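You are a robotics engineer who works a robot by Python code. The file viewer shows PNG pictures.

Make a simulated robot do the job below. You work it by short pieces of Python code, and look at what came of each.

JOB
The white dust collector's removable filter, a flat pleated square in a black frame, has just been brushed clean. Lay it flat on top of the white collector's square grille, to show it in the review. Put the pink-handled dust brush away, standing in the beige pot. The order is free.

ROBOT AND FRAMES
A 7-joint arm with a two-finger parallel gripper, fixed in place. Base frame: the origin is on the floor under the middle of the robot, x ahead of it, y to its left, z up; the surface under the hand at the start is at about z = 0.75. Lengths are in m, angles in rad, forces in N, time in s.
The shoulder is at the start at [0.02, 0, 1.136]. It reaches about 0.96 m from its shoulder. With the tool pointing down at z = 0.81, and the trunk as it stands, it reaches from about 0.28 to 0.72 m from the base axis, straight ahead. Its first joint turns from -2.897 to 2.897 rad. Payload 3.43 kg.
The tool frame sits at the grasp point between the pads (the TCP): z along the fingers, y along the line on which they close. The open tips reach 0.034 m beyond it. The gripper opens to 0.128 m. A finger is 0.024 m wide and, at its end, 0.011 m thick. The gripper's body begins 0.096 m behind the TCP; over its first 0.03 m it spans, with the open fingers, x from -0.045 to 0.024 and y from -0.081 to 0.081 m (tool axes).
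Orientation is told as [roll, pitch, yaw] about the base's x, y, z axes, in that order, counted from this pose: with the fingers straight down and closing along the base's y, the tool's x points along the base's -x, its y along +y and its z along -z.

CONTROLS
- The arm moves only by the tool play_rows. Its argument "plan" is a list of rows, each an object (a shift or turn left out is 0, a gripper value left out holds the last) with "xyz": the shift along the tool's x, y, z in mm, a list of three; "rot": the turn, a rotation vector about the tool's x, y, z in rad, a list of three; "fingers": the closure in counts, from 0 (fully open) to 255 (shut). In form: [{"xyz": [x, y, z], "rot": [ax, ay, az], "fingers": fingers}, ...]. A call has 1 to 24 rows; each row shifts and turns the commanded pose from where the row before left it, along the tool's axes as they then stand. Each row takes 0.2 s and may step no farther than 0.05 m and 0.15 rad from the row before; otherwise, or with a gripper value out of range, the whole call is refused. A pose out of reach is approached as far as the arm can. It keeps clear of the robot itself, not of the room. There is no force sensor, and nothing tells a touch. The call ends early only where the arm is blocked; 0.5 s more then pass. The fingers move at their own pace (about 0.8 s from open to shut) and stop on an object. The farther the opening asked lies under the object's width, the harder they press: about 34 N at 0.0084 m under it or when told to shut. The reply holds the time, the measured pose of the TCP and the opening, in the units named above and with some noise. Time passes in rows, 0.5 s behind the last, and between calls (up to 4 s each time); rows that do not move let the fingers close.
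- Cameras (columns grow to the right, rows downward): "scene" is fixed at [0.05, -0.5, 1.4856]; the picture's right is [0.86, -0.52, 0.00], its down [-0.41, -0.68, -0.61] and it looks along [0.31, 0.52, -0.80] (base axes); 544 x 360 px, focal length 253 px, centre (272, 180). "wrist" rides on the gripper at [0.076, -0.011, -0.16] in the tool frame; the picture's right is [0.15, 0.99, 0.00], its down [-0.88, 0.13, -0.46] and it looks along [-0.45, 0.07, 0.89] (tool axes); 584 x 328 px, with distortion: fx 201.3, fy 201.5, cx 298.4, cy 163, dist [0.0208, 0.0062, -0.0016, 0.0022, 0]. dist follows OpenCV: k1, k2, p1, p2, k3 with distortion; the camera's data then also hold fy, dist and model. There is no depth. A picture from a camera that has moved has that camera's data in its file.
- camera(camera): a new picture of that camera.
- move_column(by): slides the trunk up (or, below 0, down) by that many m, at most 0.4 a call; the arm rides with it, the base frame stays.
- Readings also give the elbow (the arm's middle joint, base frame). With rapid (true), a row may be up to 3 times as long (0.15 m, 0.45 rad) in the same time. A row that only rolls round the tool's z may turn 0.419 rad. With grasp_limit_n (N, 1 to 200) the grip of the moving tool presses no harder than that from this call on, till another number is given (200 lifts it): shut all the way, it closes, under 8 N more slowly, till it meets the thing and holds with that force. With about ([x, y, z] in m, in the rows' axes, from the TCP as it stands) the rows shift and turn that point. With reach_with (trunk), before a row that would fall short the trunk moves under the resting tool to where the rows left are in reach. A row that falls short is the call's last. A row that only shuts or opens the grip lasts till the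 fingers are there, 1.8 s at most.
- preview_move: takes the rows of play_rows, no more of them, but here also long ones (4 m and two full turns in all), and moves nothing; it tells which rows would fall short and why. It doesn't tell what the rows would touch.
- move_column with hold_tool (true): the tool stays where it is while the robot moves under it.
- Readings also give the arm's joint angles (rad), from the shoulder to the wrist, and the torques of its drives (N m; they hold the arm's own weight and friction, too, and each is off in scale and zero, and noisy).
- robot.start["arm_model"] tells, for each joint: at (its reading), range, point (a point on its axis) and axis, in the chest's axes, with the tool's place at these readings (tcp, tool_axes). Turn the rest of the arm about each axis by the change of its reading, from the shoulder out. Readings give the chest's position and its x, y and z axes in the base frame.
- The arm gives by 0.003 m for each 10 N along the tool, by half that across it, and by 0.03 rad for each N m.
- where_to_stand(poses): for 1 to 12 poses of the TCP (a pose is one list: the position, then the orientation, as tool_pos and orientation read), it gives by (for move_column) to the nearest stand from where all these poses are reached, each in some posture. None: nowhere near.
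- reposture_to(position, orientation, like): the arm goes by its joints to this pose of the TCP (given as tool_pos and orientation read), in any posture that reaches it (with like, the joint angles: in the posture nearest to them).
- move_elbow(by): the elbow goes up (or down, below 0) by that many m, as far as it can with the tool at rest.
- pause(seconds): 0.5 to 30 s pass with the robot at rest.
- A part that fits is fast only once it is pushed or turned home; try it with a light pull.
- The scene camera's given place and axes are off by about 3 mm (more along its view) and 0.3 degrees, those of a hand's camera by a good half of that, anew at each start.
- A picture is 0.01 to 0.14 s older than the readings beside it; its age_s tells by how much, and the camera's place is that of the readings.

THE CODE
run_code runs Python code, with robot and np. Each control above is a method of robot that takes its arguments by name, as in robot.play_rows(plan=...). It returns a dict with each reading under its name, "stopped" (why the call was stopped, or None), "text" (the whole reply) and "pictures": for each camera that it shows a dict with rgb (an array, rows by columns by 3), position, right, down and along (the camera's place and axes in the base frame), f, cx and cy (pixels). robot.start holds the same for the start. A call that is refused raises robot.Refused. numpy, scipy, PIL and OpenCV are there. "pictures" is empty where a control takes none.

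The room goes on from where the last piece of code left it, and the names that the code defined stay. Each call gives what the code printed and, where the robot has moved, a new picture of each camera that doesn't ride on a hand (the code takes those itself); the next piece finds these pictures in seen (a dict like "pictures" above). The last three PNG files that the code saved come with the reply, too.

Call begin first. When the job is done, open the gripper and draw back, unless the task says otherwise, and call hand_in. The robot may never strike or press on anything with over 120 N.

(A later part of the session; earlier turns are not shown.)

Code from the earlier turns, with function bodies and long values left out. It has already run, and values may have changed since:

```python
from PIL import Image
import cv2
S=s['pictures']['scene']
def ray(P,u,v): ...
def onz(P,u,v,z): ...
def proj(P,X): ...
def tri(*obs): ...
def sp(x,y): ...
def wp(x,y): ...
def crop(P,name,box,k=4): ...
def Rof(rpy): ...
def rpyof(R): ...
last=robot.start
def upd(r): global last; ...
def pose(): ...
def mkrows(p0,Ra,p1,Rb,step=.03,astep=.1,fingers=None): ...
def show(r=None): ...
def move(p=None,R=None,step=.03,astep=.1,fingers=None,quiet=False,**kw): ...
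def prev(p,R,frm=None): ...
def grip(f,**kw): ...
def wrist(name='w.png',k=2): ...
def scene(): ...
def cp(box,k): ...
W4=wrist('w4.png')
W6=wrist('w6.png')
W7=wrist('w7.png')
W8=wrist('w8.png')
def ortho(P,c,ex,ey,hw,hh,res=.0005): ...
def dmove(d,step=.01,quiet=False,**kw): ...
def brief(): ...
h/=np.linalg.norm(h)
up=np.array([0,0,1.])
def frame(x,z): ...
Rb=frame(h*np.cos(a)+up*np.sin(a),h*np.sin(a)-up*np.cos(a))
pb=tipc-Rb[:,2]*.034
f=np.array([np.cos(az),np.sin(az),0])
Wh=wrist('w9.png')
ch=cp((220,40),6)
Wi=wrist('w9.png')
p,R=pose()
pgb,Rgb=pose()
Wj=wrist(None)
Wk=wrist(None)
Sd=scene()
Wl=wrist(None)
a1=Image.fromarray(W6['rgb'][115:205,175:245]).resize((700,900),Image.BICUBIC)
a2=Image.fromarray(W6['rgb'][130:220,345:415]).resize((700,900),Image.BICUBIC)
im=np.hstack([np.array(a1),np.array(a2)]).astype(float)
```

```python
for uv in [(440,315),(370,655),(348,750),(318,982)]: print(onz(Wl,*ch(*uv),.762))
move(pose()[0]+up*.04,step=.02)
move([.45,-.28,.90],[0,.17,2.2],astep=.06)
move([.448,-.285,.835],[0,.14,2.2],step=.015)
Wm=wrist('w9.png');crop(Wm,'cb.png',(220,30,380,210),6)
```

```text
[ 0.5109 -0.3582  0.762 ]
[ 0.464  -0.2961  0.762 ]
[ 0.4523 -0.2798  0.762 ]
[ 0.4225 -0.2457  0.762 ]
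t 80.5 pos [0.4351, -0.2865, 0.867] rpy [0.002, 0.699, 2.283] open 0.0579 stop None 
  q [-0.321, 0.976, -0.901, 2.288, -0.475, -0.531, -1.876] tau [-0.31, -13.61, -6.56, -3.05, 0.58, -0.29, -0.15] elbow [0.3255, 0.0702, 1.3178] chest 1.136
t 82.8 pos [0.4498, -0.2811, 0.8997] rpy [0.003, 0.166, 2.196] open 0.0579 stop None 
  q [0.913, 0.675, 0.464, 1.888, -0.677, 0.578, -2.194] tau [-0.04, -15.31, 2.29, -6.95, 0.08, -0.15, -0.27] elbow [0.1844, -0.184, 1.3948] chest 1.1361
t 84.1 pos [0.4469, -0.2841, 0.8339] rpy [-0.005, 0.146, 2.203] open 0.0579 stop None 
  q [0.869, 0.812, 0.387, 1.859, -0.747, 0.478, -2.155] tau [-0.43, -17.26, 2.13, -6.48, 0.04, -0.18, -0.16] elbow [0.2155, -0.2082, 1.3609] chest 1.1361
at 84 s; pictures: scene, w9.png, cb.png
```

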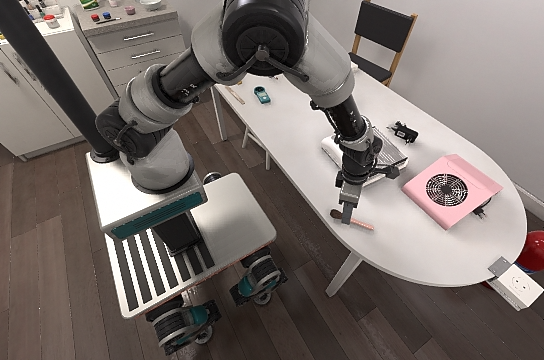

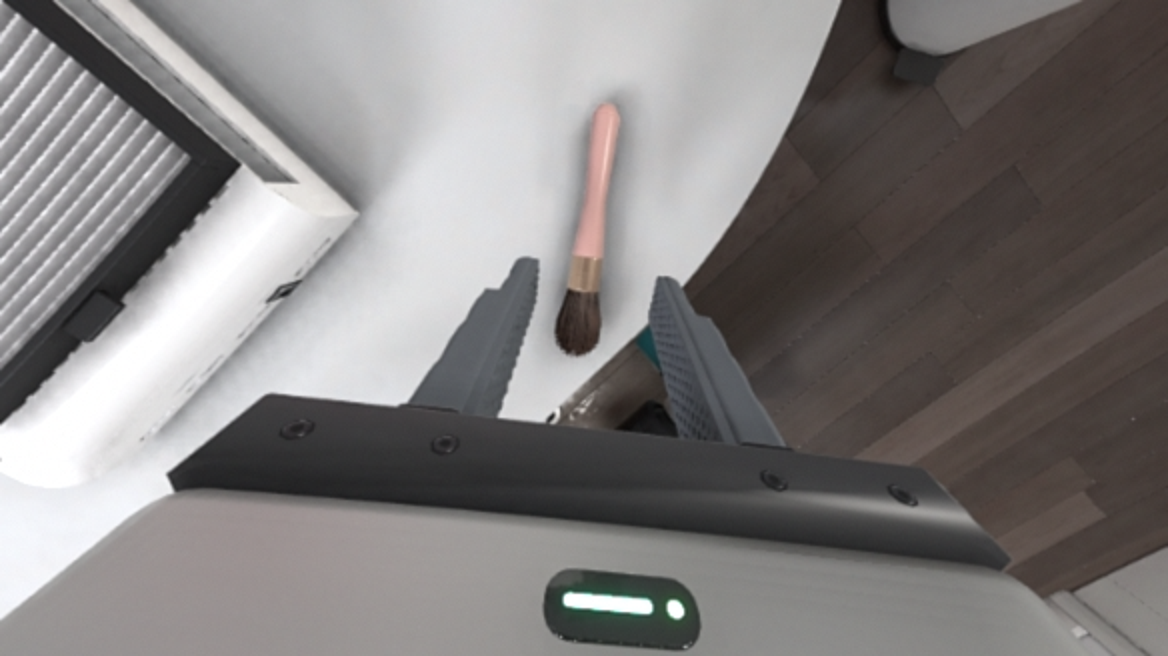

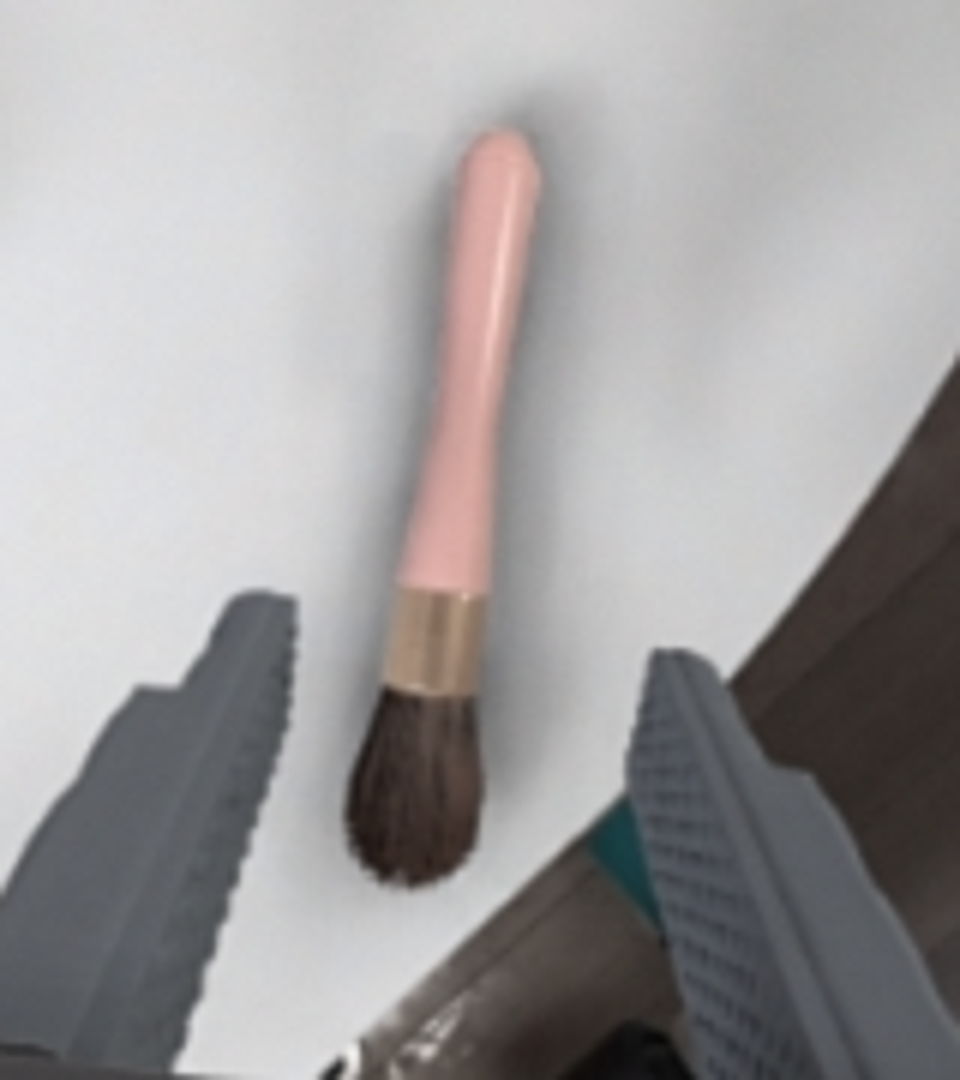

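```python
cm=cp((220,30),6)
e=onz(Wm,*cm(503,128),.760);fh=(onz(Wm,*cm(400,582),.762)+onz(Wm,*cm(488,592),.762))/2;fb=(onz(Wm,*cm(383,683),.762)+onz(Wm,*cm(474,694),.762))/2;t=onz(Wm,*cm(405,890),.762)
print(e,fh,fb,t)
h=e-t;h[2]=0;h/=np.linalg.norm(h);print(h)
a=np.radians(8)
Rb=frame(h*np.cos(a)+up*np.sin(a),h*np.sin(a)-up*np.cos(a))
axp=fb+h*.0135
tipc=np.array([*(axp+h*.0014)[:2],.7497+.0017+.001])
pb=tipc-Rb[:,2]*.034;print(pb,rpyof(Rb))
move(pb+up*.02,Rb,step=.008)
move(pb+up*.005,Rb,step=.005)
p,R=pose();dmove(pb-p,step=.003)
Wn=wrist(None);crop(Wn,'ca.png',(220,30,380,210),6)
grip(205)
grip(255,grasp_limit_n=200)
upd(robot.pause(seconds=1.0));show()
pgb,Rgb=pose()
Wo=wrist(None);crop(Wo,'cb.png',(220,30,380,210),6)
```

```text
[ 0.5097 -0.3576  0.76  ] [ 0.4612 -0.2928  0.762 ] [ 0.4492 -0.2759  0.762 ] [ 0.422  -0.2403  0.762 ]
[ 0.5984 -0.8012  0.    ]
[ 0.4553 -0.284   0.7861] [0.     0.1396 2.2123]
t 85.3 pos [0.4571, -0.2838, 0.8053] rpy [-0.001, 0.134, 2.212] open 0.0579 stop None 
  q [0.833, 0.888, 0.358, 1.806, -0.77, 0.463, -2.138] tau [-0.5, -18.0, 2.0, -5.55, -0.02, -0.23, -0.16] elbow [0.2318, -0.211, 1.3372] chest 1.1361
t 86.3 pos [0.4553, -0.2837, 0.7917] rpy [-0.001, 0.136, 2.212] open 0.0579 stop None 
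  q [0.82, 0.915, 0.337, 1.801, -0.785, 0.436, -2.122] tau [-0.43, -17.72, 1.95, -5.72, 0.11, -0.19, -0.07] elbow [0.236, -0.2137, 1.3269] chest 1.1361
t 87.1 pos [0.4552, -0.2859, 0.7864] rpy [-0.001, 0.136, 2.212] open 0.0579 stop None 
  q [0.815, 0.925, 0.328, 1.796, -0.791, 0.428, -2.119] tau [-0.88, -18.59, 2.25, -5.32, 0.09, -0.35, -0.16] elbow [0.238, -0.2177, 1.3233] chest 1.1361
t 88.2 pos [0.4549, -0.2852, 0.7858] rpy [0.006, 0.138, 2.213] open 0.0248 stop None 
  q [0.805, 0.927, 0.321, 1.796, -0.794, 0.428, -2.11] tau [0.55, -18.93, 2.39, -5.49, 0.14, -0.24, -0.2] elbow [0.24, -0.2151, 1.3255] chest 1.1361
t 88.8 pos [0.455, -0.2851, 0.7858] rpy [0.006, 0.138, 2.213] open 0.0176 stop None 
  q [0.805, 0.927, 0.321, 1.796, -0.794, 0.428, -2.11] tau [0.01, -18.47, 1.87, -4.93, 0.09, -0.22, -0.19] elbow [0.24, -0.2151, 1.3255] chest 1.1361
t 89.8 pos [0.455, -0.2851, 0.7858] rpy [0.006, 0.138, 2.213] open 0.0176 stop None 
  q [0.805, 0.927, 0.321, 1.796, -0.794, 0.428, -2.11] tau [0.29, -19.22, 1.49, -5.14, 0.11, -0.09, -0.15] elbow [0.24, -0.2151, 1.3255] chest 1.1361
at 90 s; pictures: scene, ca.png, cb.png
```

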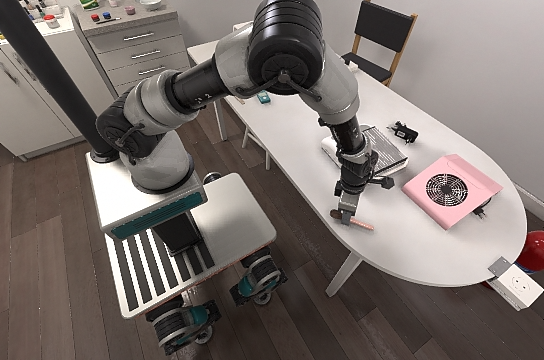

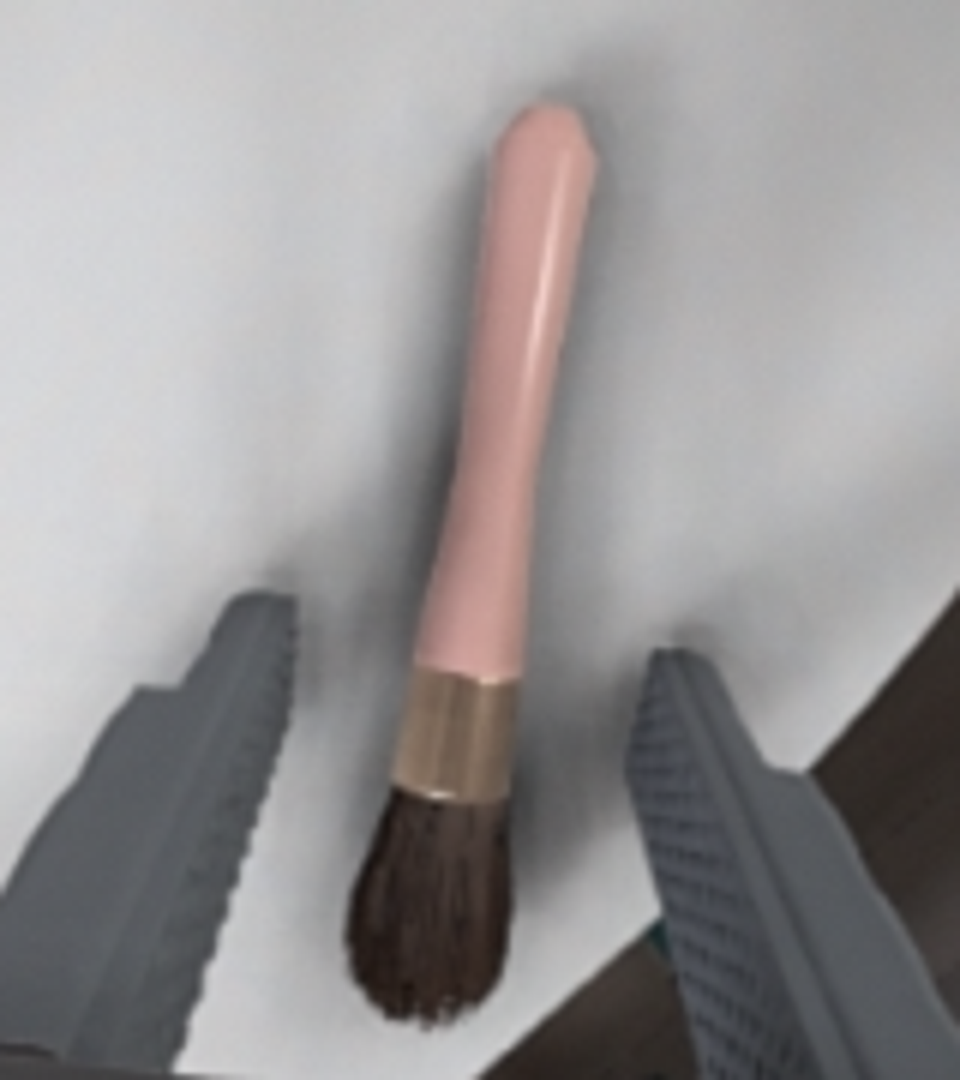

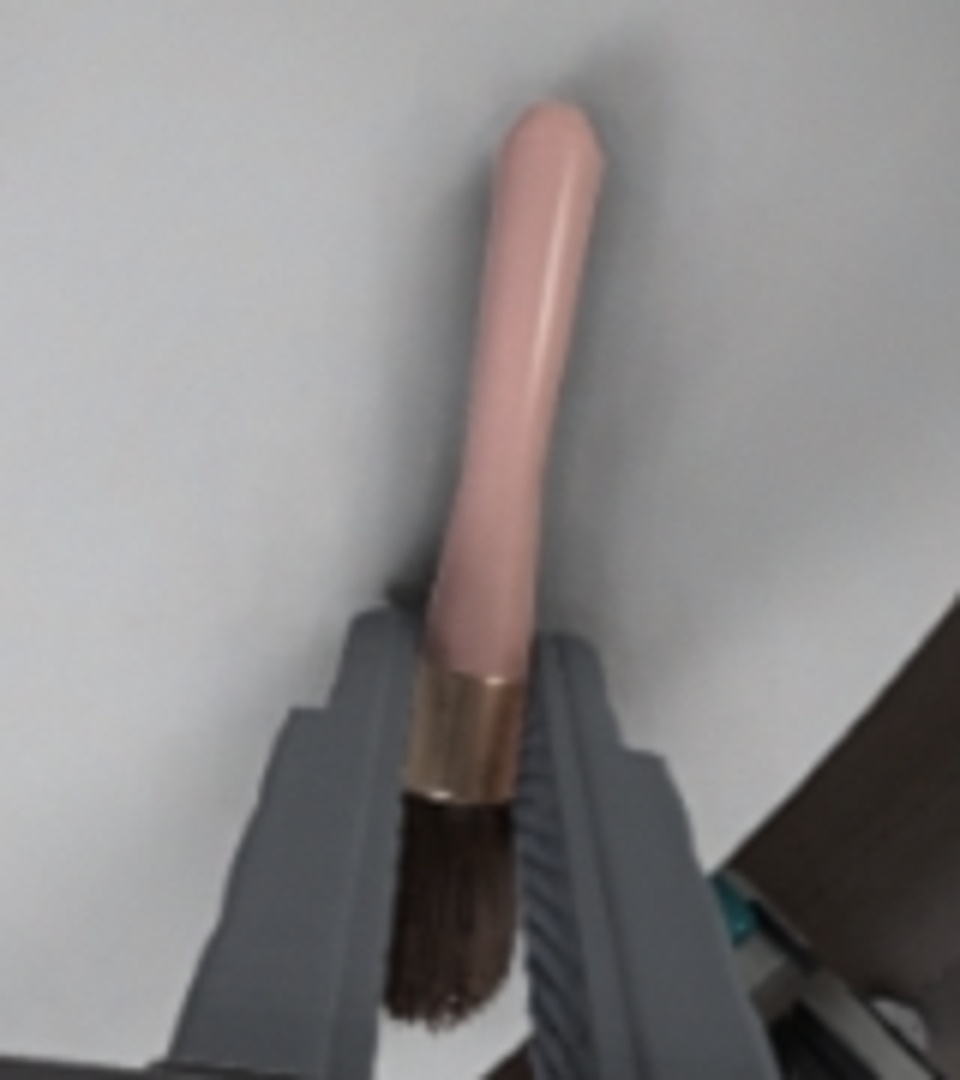

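```python
for i in range(3):
    dmove(up*.004,step=.002,quiet=True);brief()
    if last['opening']<.015: break
upd(robot.pause(seconds=2.0));brief()
Wp=wrist(None);crop(Wp,'cb.png',(220,30,380,210),6)
```

```text
[0.455, -0.2854, 0.7886] [0.005, 0.138, 2.213] 0.0176 -19.6 -5.27 -0.17 None
[0.4552, -0.2849, 0.794] [0.006, 0.138, 2.213] 0.0176 -18.75 -6.33 -0.11 None
[0.454, -0.2851, 0.7964] [0.006, 0.138, 2.213] 0.0176 -19.26 -4.99 -0.05 None
[0.454, -0.2851, 0.7963] [0.006, 0.138, 2.213] 0.0176 -18.41 -5.28 -0.24 None
at 95 s; pictures: scene, cb.png
```

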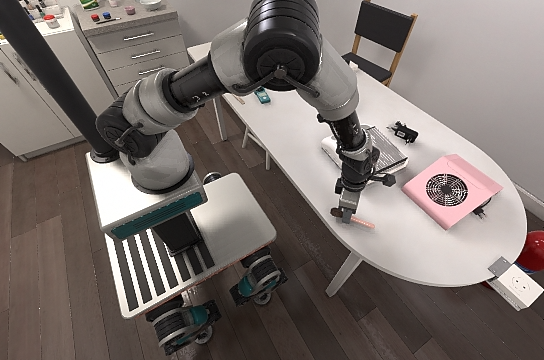

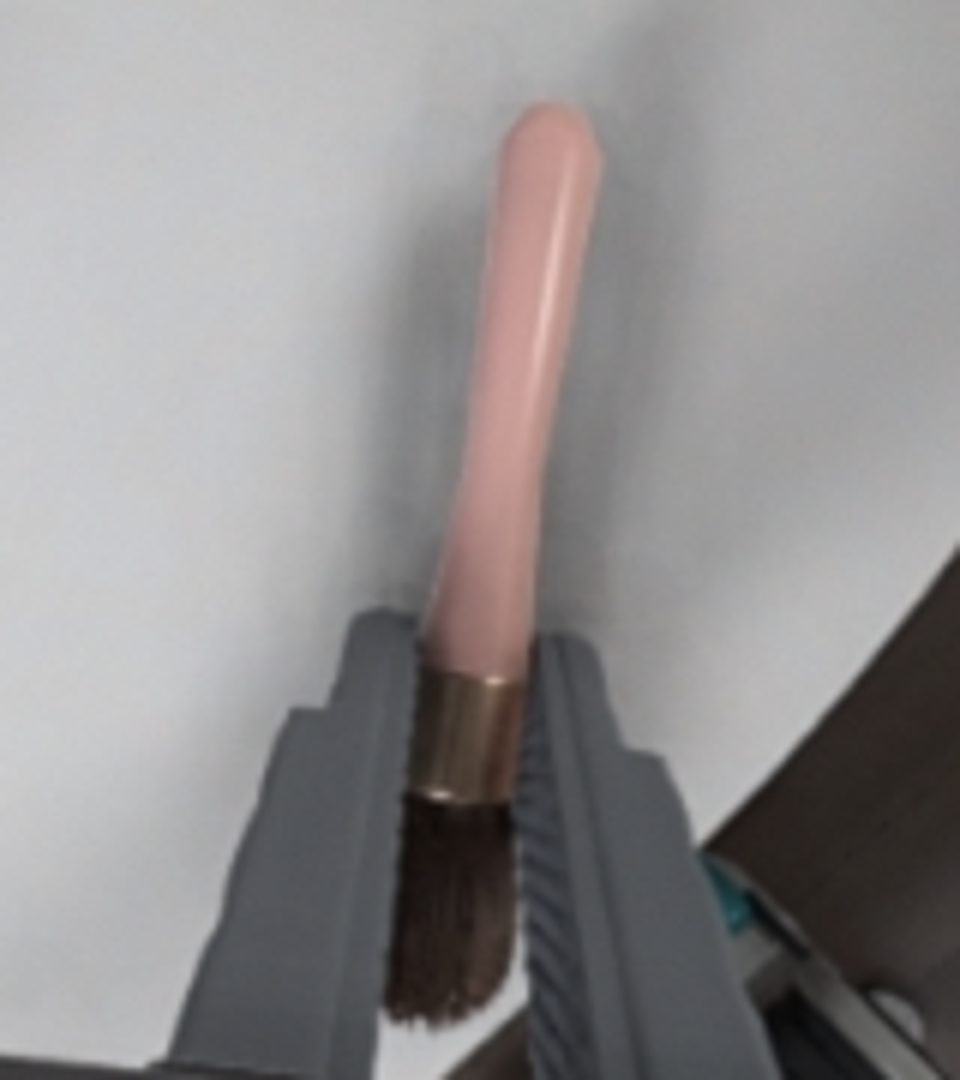

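```python
e[2]=.7585;fb[2]=.762
eT=Rgb.T@(e-pgb);fbT=Rgb.T@(fb-pgb);hT=(eT-fbT)/np.linalg.norm(eT-fbT);print(eT,fbT,hT,np.linalg.norm(eT-fbT))
dmove(up*.10,step=.012)
move([.49,-.12,.90],[0,0,1.2],step=.02,astep=.07)
move([.53,.12,.90],[0,0,.26],step=.02,astep=.07)
def overlay(P,curves,box,k):
    x0,y0,x1,y1=box
    im=cv2.resize(P['rgb'][y0:y1,x0:x1],None,fx=k,fy=k,interpolation=cv2.INTER_CUBIC).copy()
    for c in curves:
        uv=(proj(P,c)-[x0,y0]+.5)*k-.5
        for u,v in uv: cv2.circle(im,(int(round(u)),int(round(v))),1,(255,0,0),-1)
    return im
th=np.linspace(0,2*np.pi,48)
def circ(c,r): return np.array(c)+r*np.stack([np.cos(th),np.sin(th),0*th],1)
def potviews(c,r,views,k=8,hw=35):
    ims=[]
    for P in views:
        u,v=proj(P,np.array([c[0],c[1],.80]))[0].astype(int)
        ims.append(overlay(P,[circ(c,r),circ([c[0],c[1],.752],r)],(u-hw,v-hw,u+hw,v+hw),k))
    Image.fromarray(np.hstack(ims)).save('o.png')
potviews([.845,.221,.84],.036,[W4,W6,S],k=7,hw=40)
Wq=wrist('w9.png')
```

```text
[ 0.0862 -0.0006  0.0395] [-0.0141 -0.001   0.0221] [0.9852 0.0041 0.1716] 0.10179140353773772
t 96.8 pos [0.4528, -0.2842, 0.8968] rpy [0.005, 0.138, 2.213] open 0.0176 stop None 
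  q [0.939, 0.705, 0.494, 1.843, -0.656, 0.625, -2.248] tau [-0.71, -16.19, 3.21, -6.12, 0.24, -0.18, -0.11] elbow [0.1865, -0.1954, 1.3902] chest 1.136
t 100.4 pos [0.4914, -0.1201, 0.9008] rpy [-0.005, -0.004, 1.2] open 0.0176 stop None 
  q [0.532, 0.663, 0.36, 1.848, -0.346, 0.686, -1.173] tau [1.07, -16.84, 1.54, -5.87, 0.29, -0.16, -0.1] elbow [0.2397, -0.1174, 1.4017] chest 1.136
t 103.7 pos [0.5303, 0.1197, 0.8987] rpy [-0.002, -0.005, 0.256] open 0.0176 stop None 
  q [-0.14, 0.716, 0.122, 1.696, -0.122, 0.735, 0.066] tau [0.81, -18.23, 0.6, -6.71, 0.29, -0.08, -0.24] elbow [0.2784, 0.0431, 1.3855] chest 1.136
at 104 s; pictures: scene, o.png, w9.png
```

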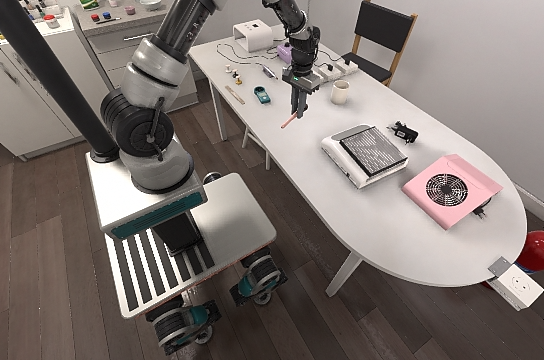

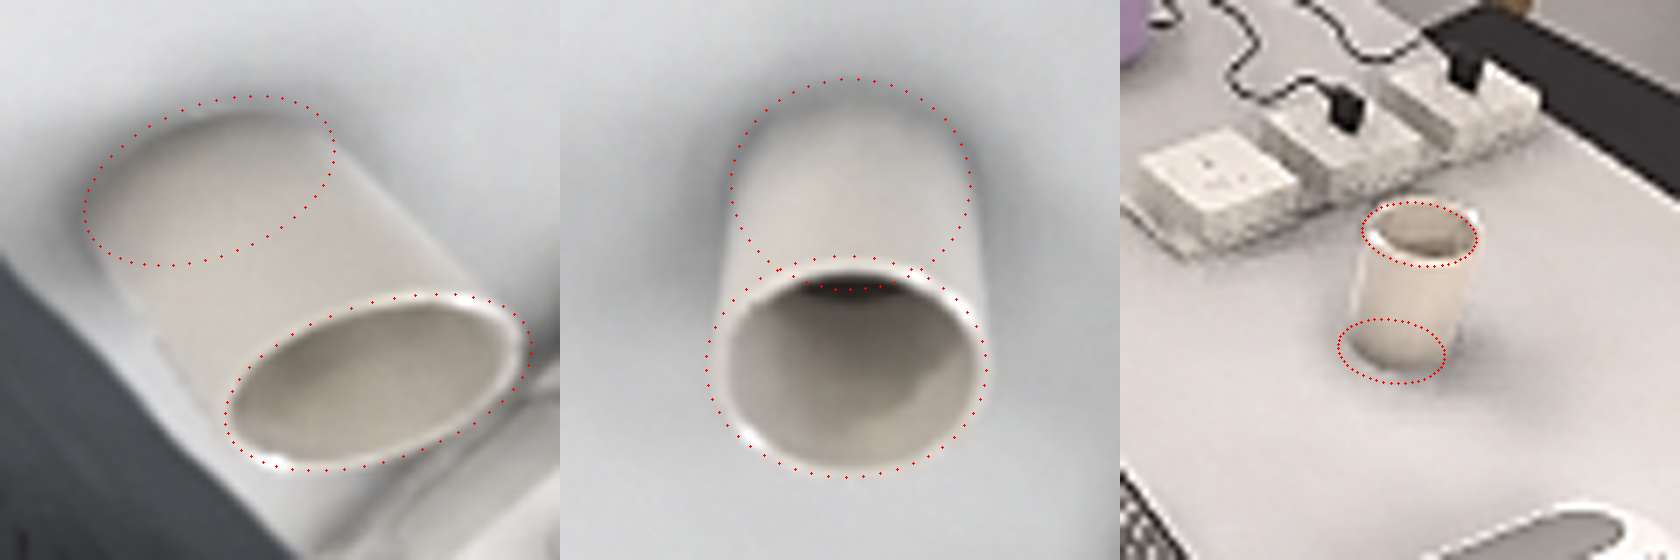

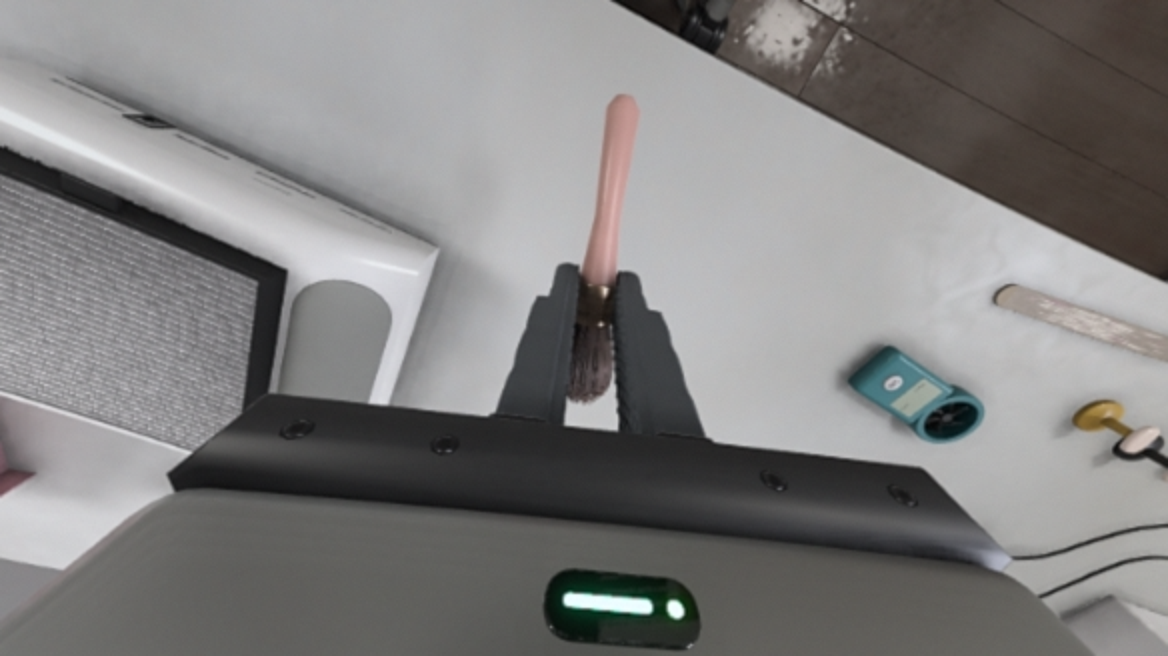

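```python
b=np.radians(26)
Rq=frame(-up*np.cos(b)-f*np.sin(b),-up*np.sin(b)+f*np.cos(b))
endq=np.array([.845,.221,.764])-f*.013
pq=endq-Rq@eT;print(pq,rpyof(Rq))
prev(pq+up*.12-f*.05,Rq);prev(pq+up*.11,Rq);prev(pq,Rq)
move([.64,.165,.96],[0,-.5,.26],step=.02,astep=.06)
move(pq+up*.125-f*.05,Rq,step=.02,astep=.05)
Wr=wrist('w9.png')
```

```text
[0.8345 0.2188 0.8588] [ 0.     -1.117   0.2617]
every row is in reach
every row is in reach
every row is in reach
t 105.9 pos [0.6401, 0.1662, 0.9591] rpy [0.004, -0.498, 0.262] open 0.0176 stop None 
  q [-0.195, 0.658, 0.087, 1.693, -0.154, 0.298, 0.124] tau [-0.27, -18.98, 0.87, -7.64, 0.34, -0.8, -0.21] elbow [0.2605, 0.0517, 1.4017] chest 1.136
t 109.0 pos [0.7854, 0.205, 0.9838] rpy [-0.009, -1.113, 0.266] open 0.0176 stop None 
  q [-0.333, 0.915, -0.108, 1.494, -0.08, -0.38, 0.152] tau [-0.6, -21.66, -0.76, -8.07, 0.21, -1.19, -0.25] elbow [0.31, 0.0981, 1.3263] chest 1.136
at 109 s; pictures: scene, w9.png
```

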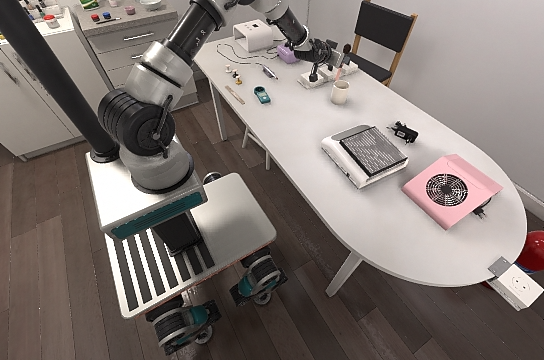

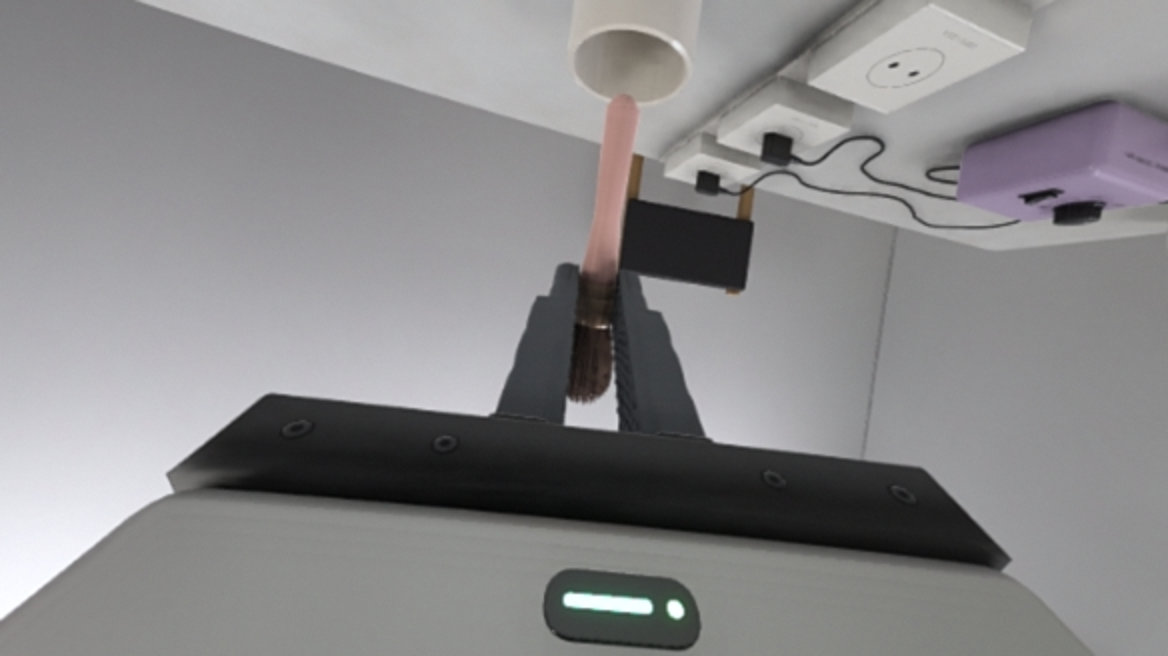

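```python
move(pq+up*.11+f*.010,Rq,step=.012)
move(pq+up*.088+f*.010,Rq,step=.008)
Ws=wrist(None);Ss=scene()
p,R=pose();E=p+R@eT;print(E)
cv=[circ([.845,.221,.84],.036),np.linspace(E,p+R@fbT,15)]
Image.fromarray(np.hstack([overlay(Ws,cv,(250,0,370,150),6),overlay(Ss,cv,(305,35,380,110),12)])).save('o.png')
```

```text
t 110.6 pos [0.8447, 0.2212, 0.9668] rpy [0.002, -1.118, 0.26] open 0.0176 stop None 
  q [-0.307, 1.091, -0.079, 1.173, -0.094, -0.239, 0.161] tau [0.24, -23.49, -1.16, -9.19, 0.35, -1.33, -0.17] elbow [0.34, 0.0997, 1.2689] chest 1.136
t 111.7 pos [0.8442, 0.2224, 0.9475] rpy [0.002, -1.118, 0.26] open 0.0176 stop None 
  q [-0.309, 1.124, -0.086, 1.169, -0.086, -0.271, 0.159] tau [-0.04, -24.18, -0.61, -9.2, 0.1, -1.21, -0.18] elbow [0.3443, 0.1006, 1.2605] chest 1.136
[0.8422 0.2214 0.8527]
at 112 s; pictures: scene, o.png
```

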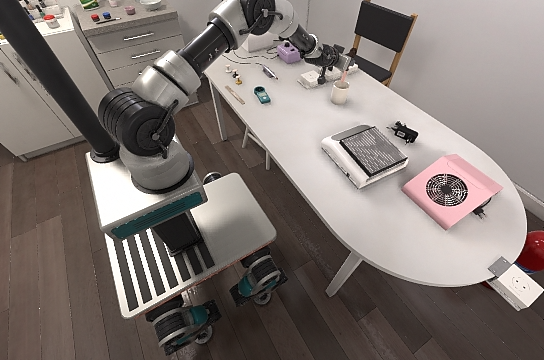

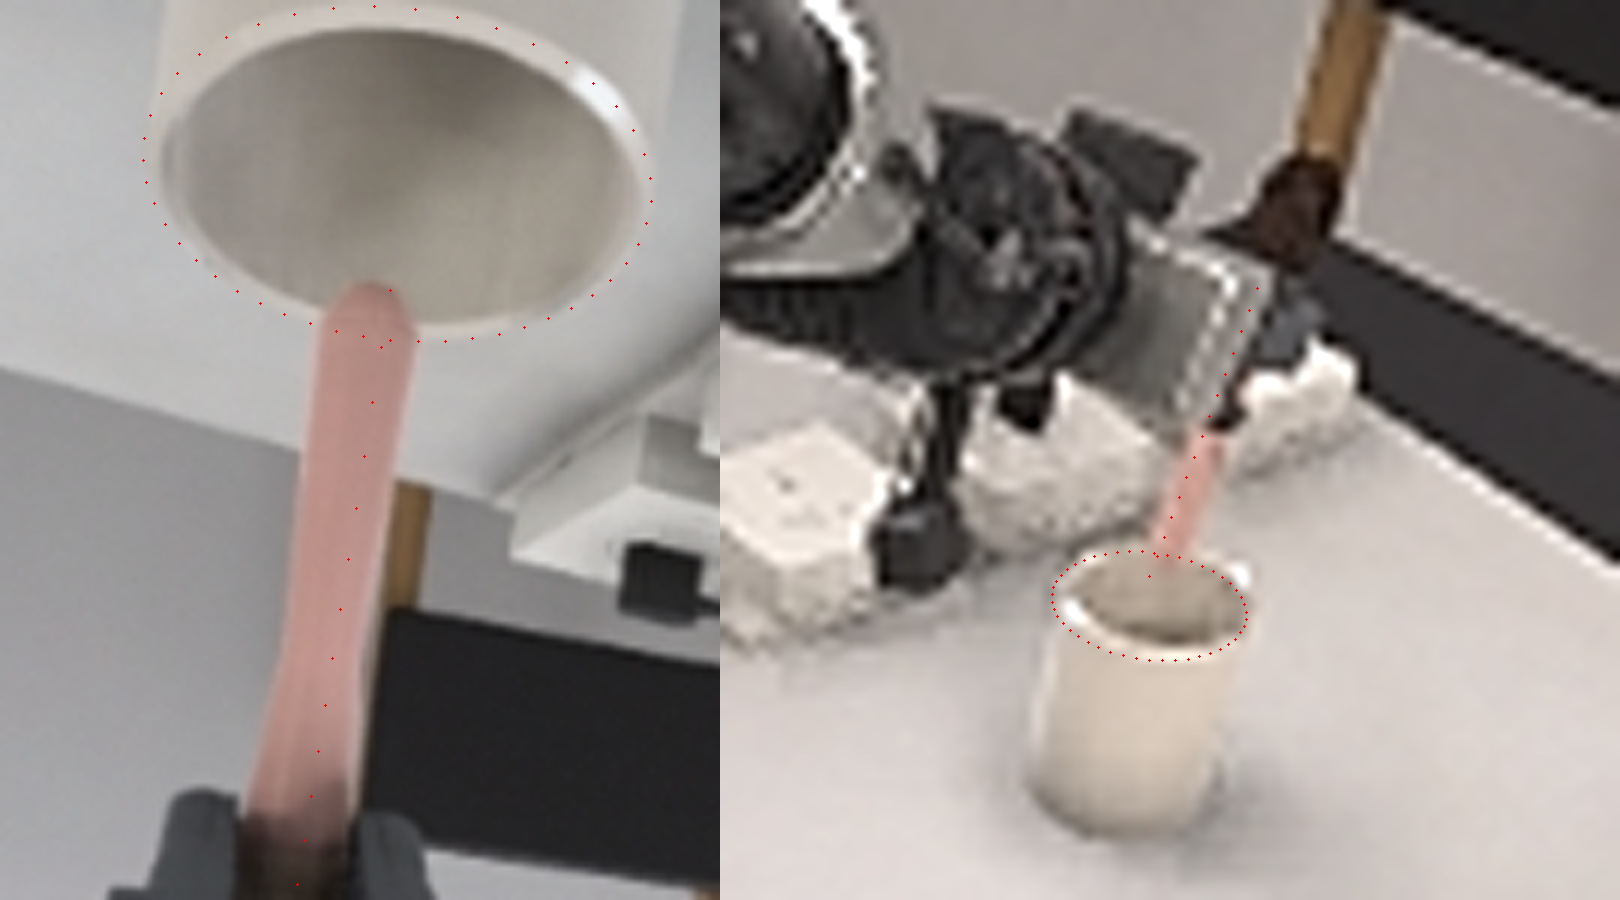

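```python
side=np.cross(up,f)
pq2=pq+side*.0015
move(pq2+up*.05+f*.004,Rq,step=.008)
move(pq2+up*.016,Rq,step=.006)
Ws=wrist(None);Ss=scene()
p,R=pose();E=p+R@eT;print(E)
cv=[circ([.845,.221,.84],.036),np.linspace(E,p+R@fbT,15)]
Image.fromarray(np.hstack([overlay(Ws,cv,(240,40,360,190),6),overlay(Ss,cv,(305,45,380,120),12)])).save('o.png')
```

```text
t 113.1 pos [0.8365, 0.2192, 0.909] rpy [0.004, -1.119, 0.258] open 0.0176 stop None 
  q [-0.314, 1.183, -0.094, 1.173, -0.068, -0.333, 0.152] tau [-0.47, -23.89, -1.21, -8.4, 0.29, -1.28, -0.2] elbow [0.3486, 0.1033, 1.2393] chest 1.136
t 114.9 pos [0.8358, 0.2193, 0.8752] rpy [-0.012, -1.113, 0.272] open 0.0176 stop None 
  q [-0.335, 1.255, -0.129, 1.133, -0.059, -0.356, 0.176] tau [-0.25, -24.36, -1.67, -8.07, 0.38, -1.16, -0.21] elbow [0.3543, 0.1123, 1.2157] chest 1.1361
[0.8335 0.2176 0.7804]
at 115 s; pictures: scene, o.png
```

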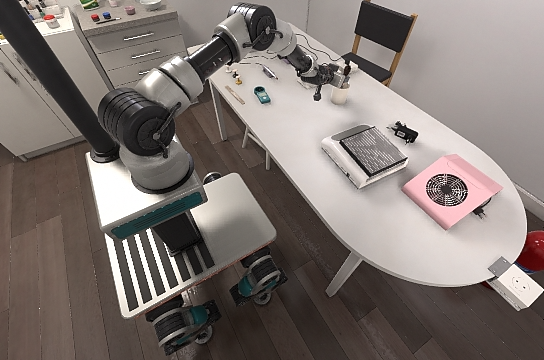

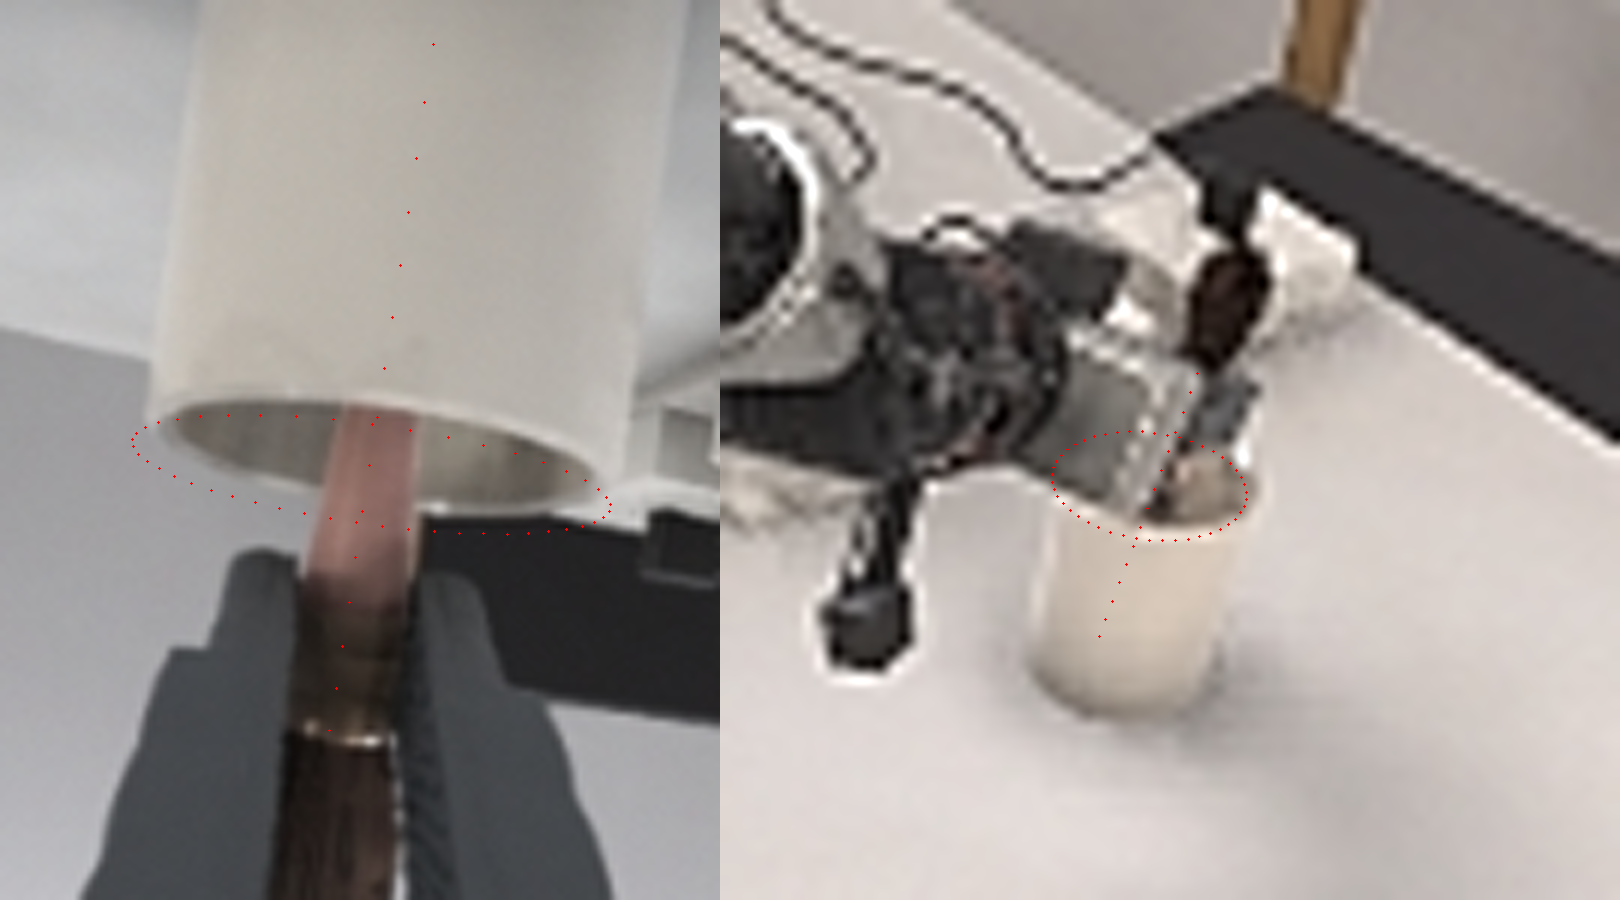

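```python
dmove(side*.002-up*.008,step=.004,quiet=True);brief()
for i in range(3):
    dmove(-up*.0033,quiet=True);brief()
Ws=wrist(None);Ss=scene()
p,R=pose();E=p+R@eT;print(E)
cv=[circ([.845,.221,.84],.036),np.linspace(E,p+R@fbT,15)]
Image.fromarray(np.hstack([overlay(Ws,cv,(240,40,360,190),6),overlay(Ss,cv,(305,45,380,120),12)])).save('o.png')
```

```text
[0.8358, 0.2233, 0.8683] [-0.012, -1.113, 0.27] 0.0176 -23.76 -8.31 -1.19 None
[0.8345, 0.2226, 0.8646] [-0.012, -1.112, 0.272] 0.0176 -24.5 -7.81 -1.29 None
[0.8358, 0.2226, 0.8611] [-0.012, -1.113, 0.27] 0.0176 -24.57 -8.64 -1.35 None
[0.8362, 0.2211, 0.8575] [-0.012, -1.113, 0.27] 0.0176 -24.18 -7.91 -1.3 None
[0.8339 0.2194 0.7627]
at 117 s; pictures: scene, o.png
```

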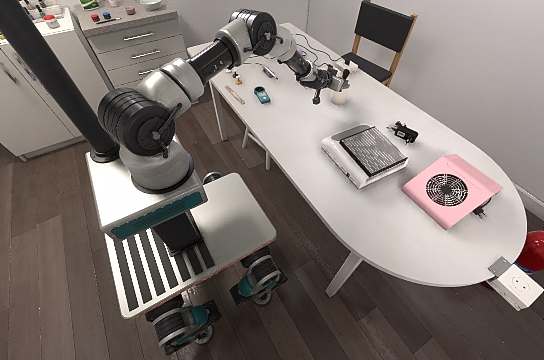

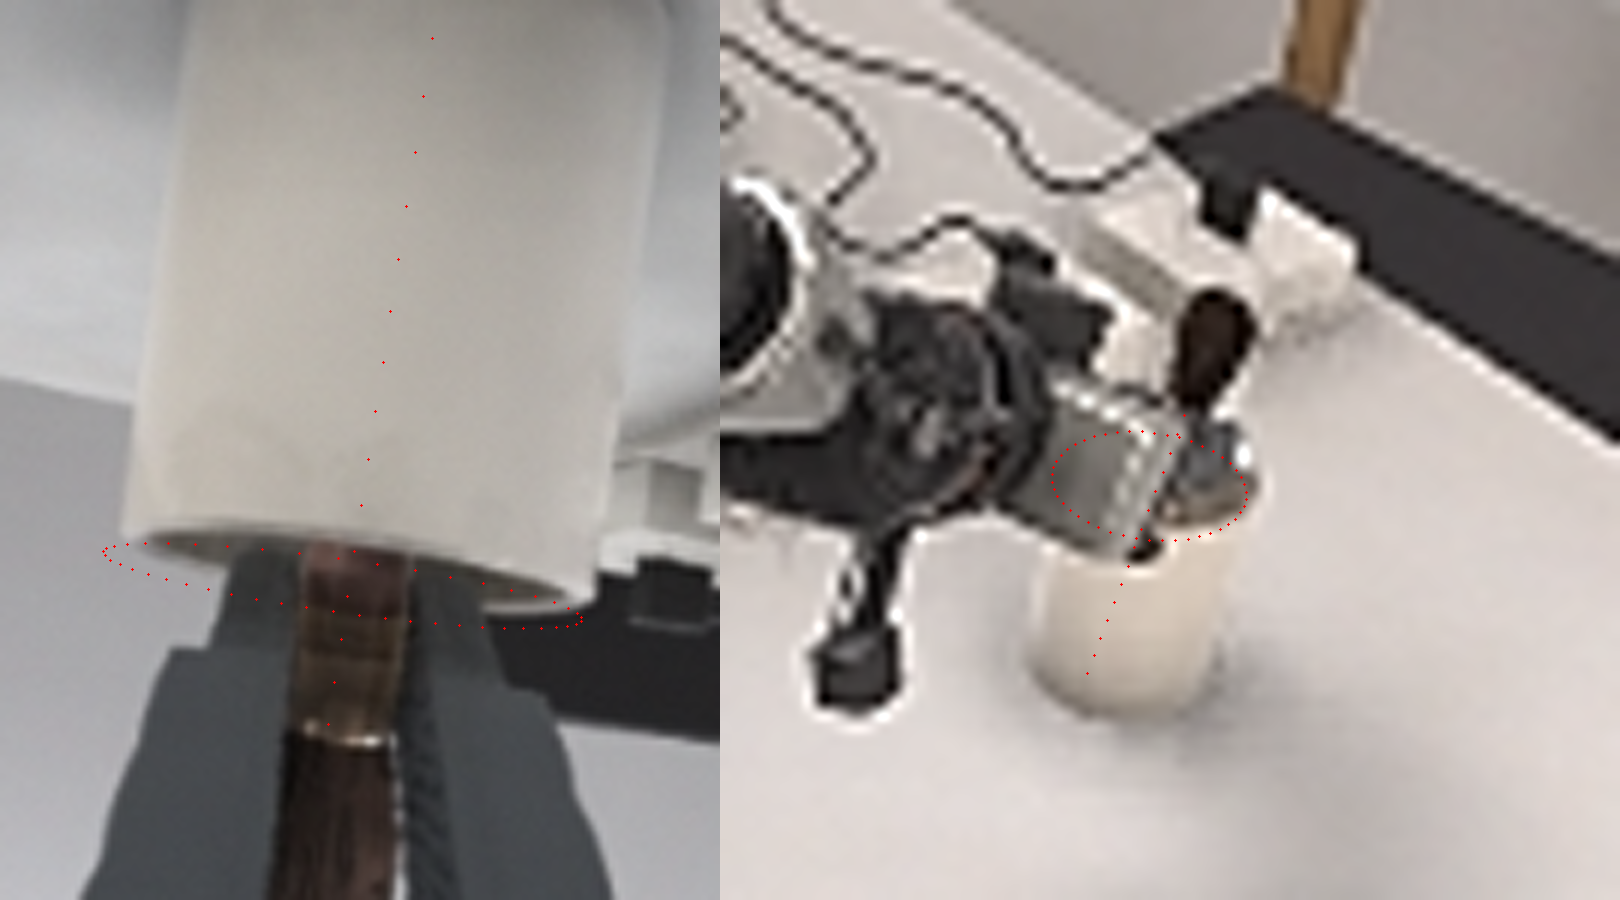

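```python
dmove(-up*.003-f*.002,quiet=True);brief()
grip(208)
upd(robot.pause(seconds=1.0))
grip(201)
Ws=wrist(None);Ss=scene()
Image.fromarray(np.hstack([overlay(Ws,[],(240,60,360,210),6),overlay(Ss,[],(305,45,380,120),12)])).save('o.png')
```

```text
[0.8335, 0.2211, 0.855] [-0.012, -1.113, 0.272] 0.0176 -24.19 -7.85 -1.28 None
t 118.5 pos [0.8334, 0.2211, 0.855] rpy [-0.012, -1.113, 0.272] open 0.0237 stop None 
  q [-0.342, 1.299, -0.136, 1.112, -0.04, -0.379, 0.171] tau [0.47, -23.92, -1.07, -8.02, 0.27, -1.24, -0.14] elbow [0.3559, 0.1172, 1.201] chest 1.1361
t 120.1 pos [0.8333, 0.2211, 0.8549] rpy [-0.012, -1.113, 0.272] open 0.0271 stop None 
  q [-0.342, 1.299, -0.136, 1.112, -0.04, -0.379, 0.171] tau [-0.1, -24.56, -1.33, -8.19, 0.3, -1.25, -0.21] elbow [0.3559, 0.1172, 1.201] chest 1.1361
at 120 s; pictures: scene, o.png
```

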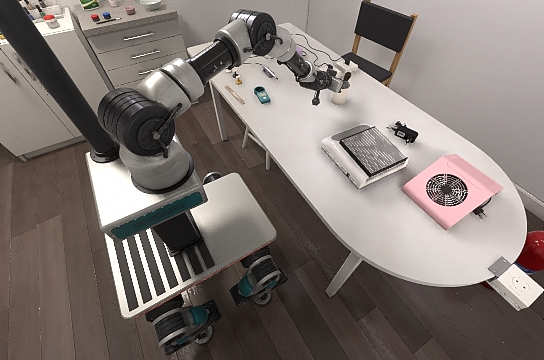

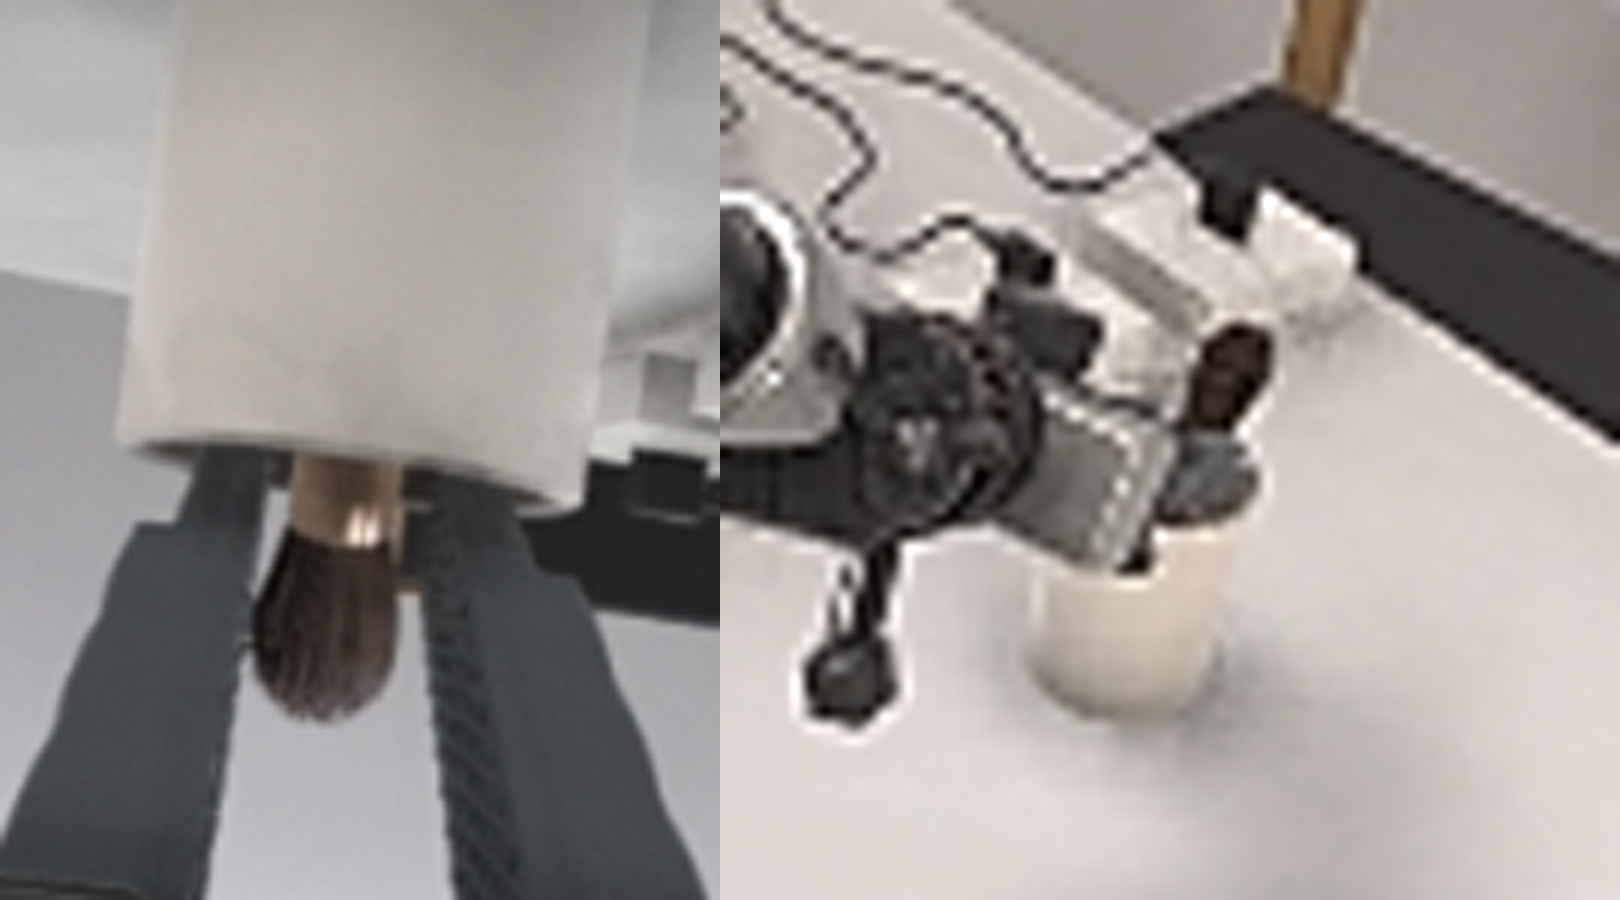

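```python
dmove(-f*.018+up*.013,step=.004)
dmove(-f*.04+up*.035,step=.008)
dmove(-f*.05+up*.05,step=.02,fingers=0)
Wt=wrist('w1.png')
move([.70,.15,1.0],[0,-.45,.2],astep=.07)
Wu=wrist('w2.png')
Ss=scene();crop(Ss,'b.png',(290,55,450,200),7)
```

```text
t 121.7 pos [0.8161, 0.219, 0.8659] rpy [-0.012, -1.113, 0.272] open 0.0271 stop None 
  q [-0.351, 1.229, -0.138, 1.232, -0.038, -0.429, 0.166] tau [-0.68, -24.5, -1.54, -7.5, 0.3, -1.29, -0.14] elbow [0.3497, 0.1159, 1.2229] chest 1.1361
t 123.5 pos [0.7778, 0.2069, 0.9023] rpy [-0.012, -1.113, 0.272] open 0.0271 stop None 
  q [-0.365, 1.068, -0.141, 1.478, -0.04, -0.513, 0.159] tau [-0.08, -22.7, -1.38, -7.55, 0.2, -1.11, -0.09] elbow [0.3292, 0.1141, 1.2785] chest 1.1361
t 124.8 pos [0.7298, 0.1947, 0.952] rpy [-0.012, -1.114, 0.271] open 0.128 stop None 
  q [-0.382, 0.873, -0.148, 1.728, -0.044, -0.569, 0.145] tau [-0.1, -20.56, -1.66, -6.79, 0.4, -1.26, -0.26] elbow [0.3005, 0.1069, 1.3413] chest 1.1361
t 127.3 pos [0.6993, 0.1485, 0.9977] rpy [0.0, -0.45, 0.204] open 0.128 stop None 
  q [-0.126, 0.744, 0.145, 1.381, -0.183, 0.579, 0.138] tau [-0.26, -20.1, 1.03, -8.26, 0.26, -0.74, -0.27] elbow [0.289, 0.0407, 1.3778] chest 1.1355
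at 127 s; pictures: scene, w1.png, w2.png, b.png
```

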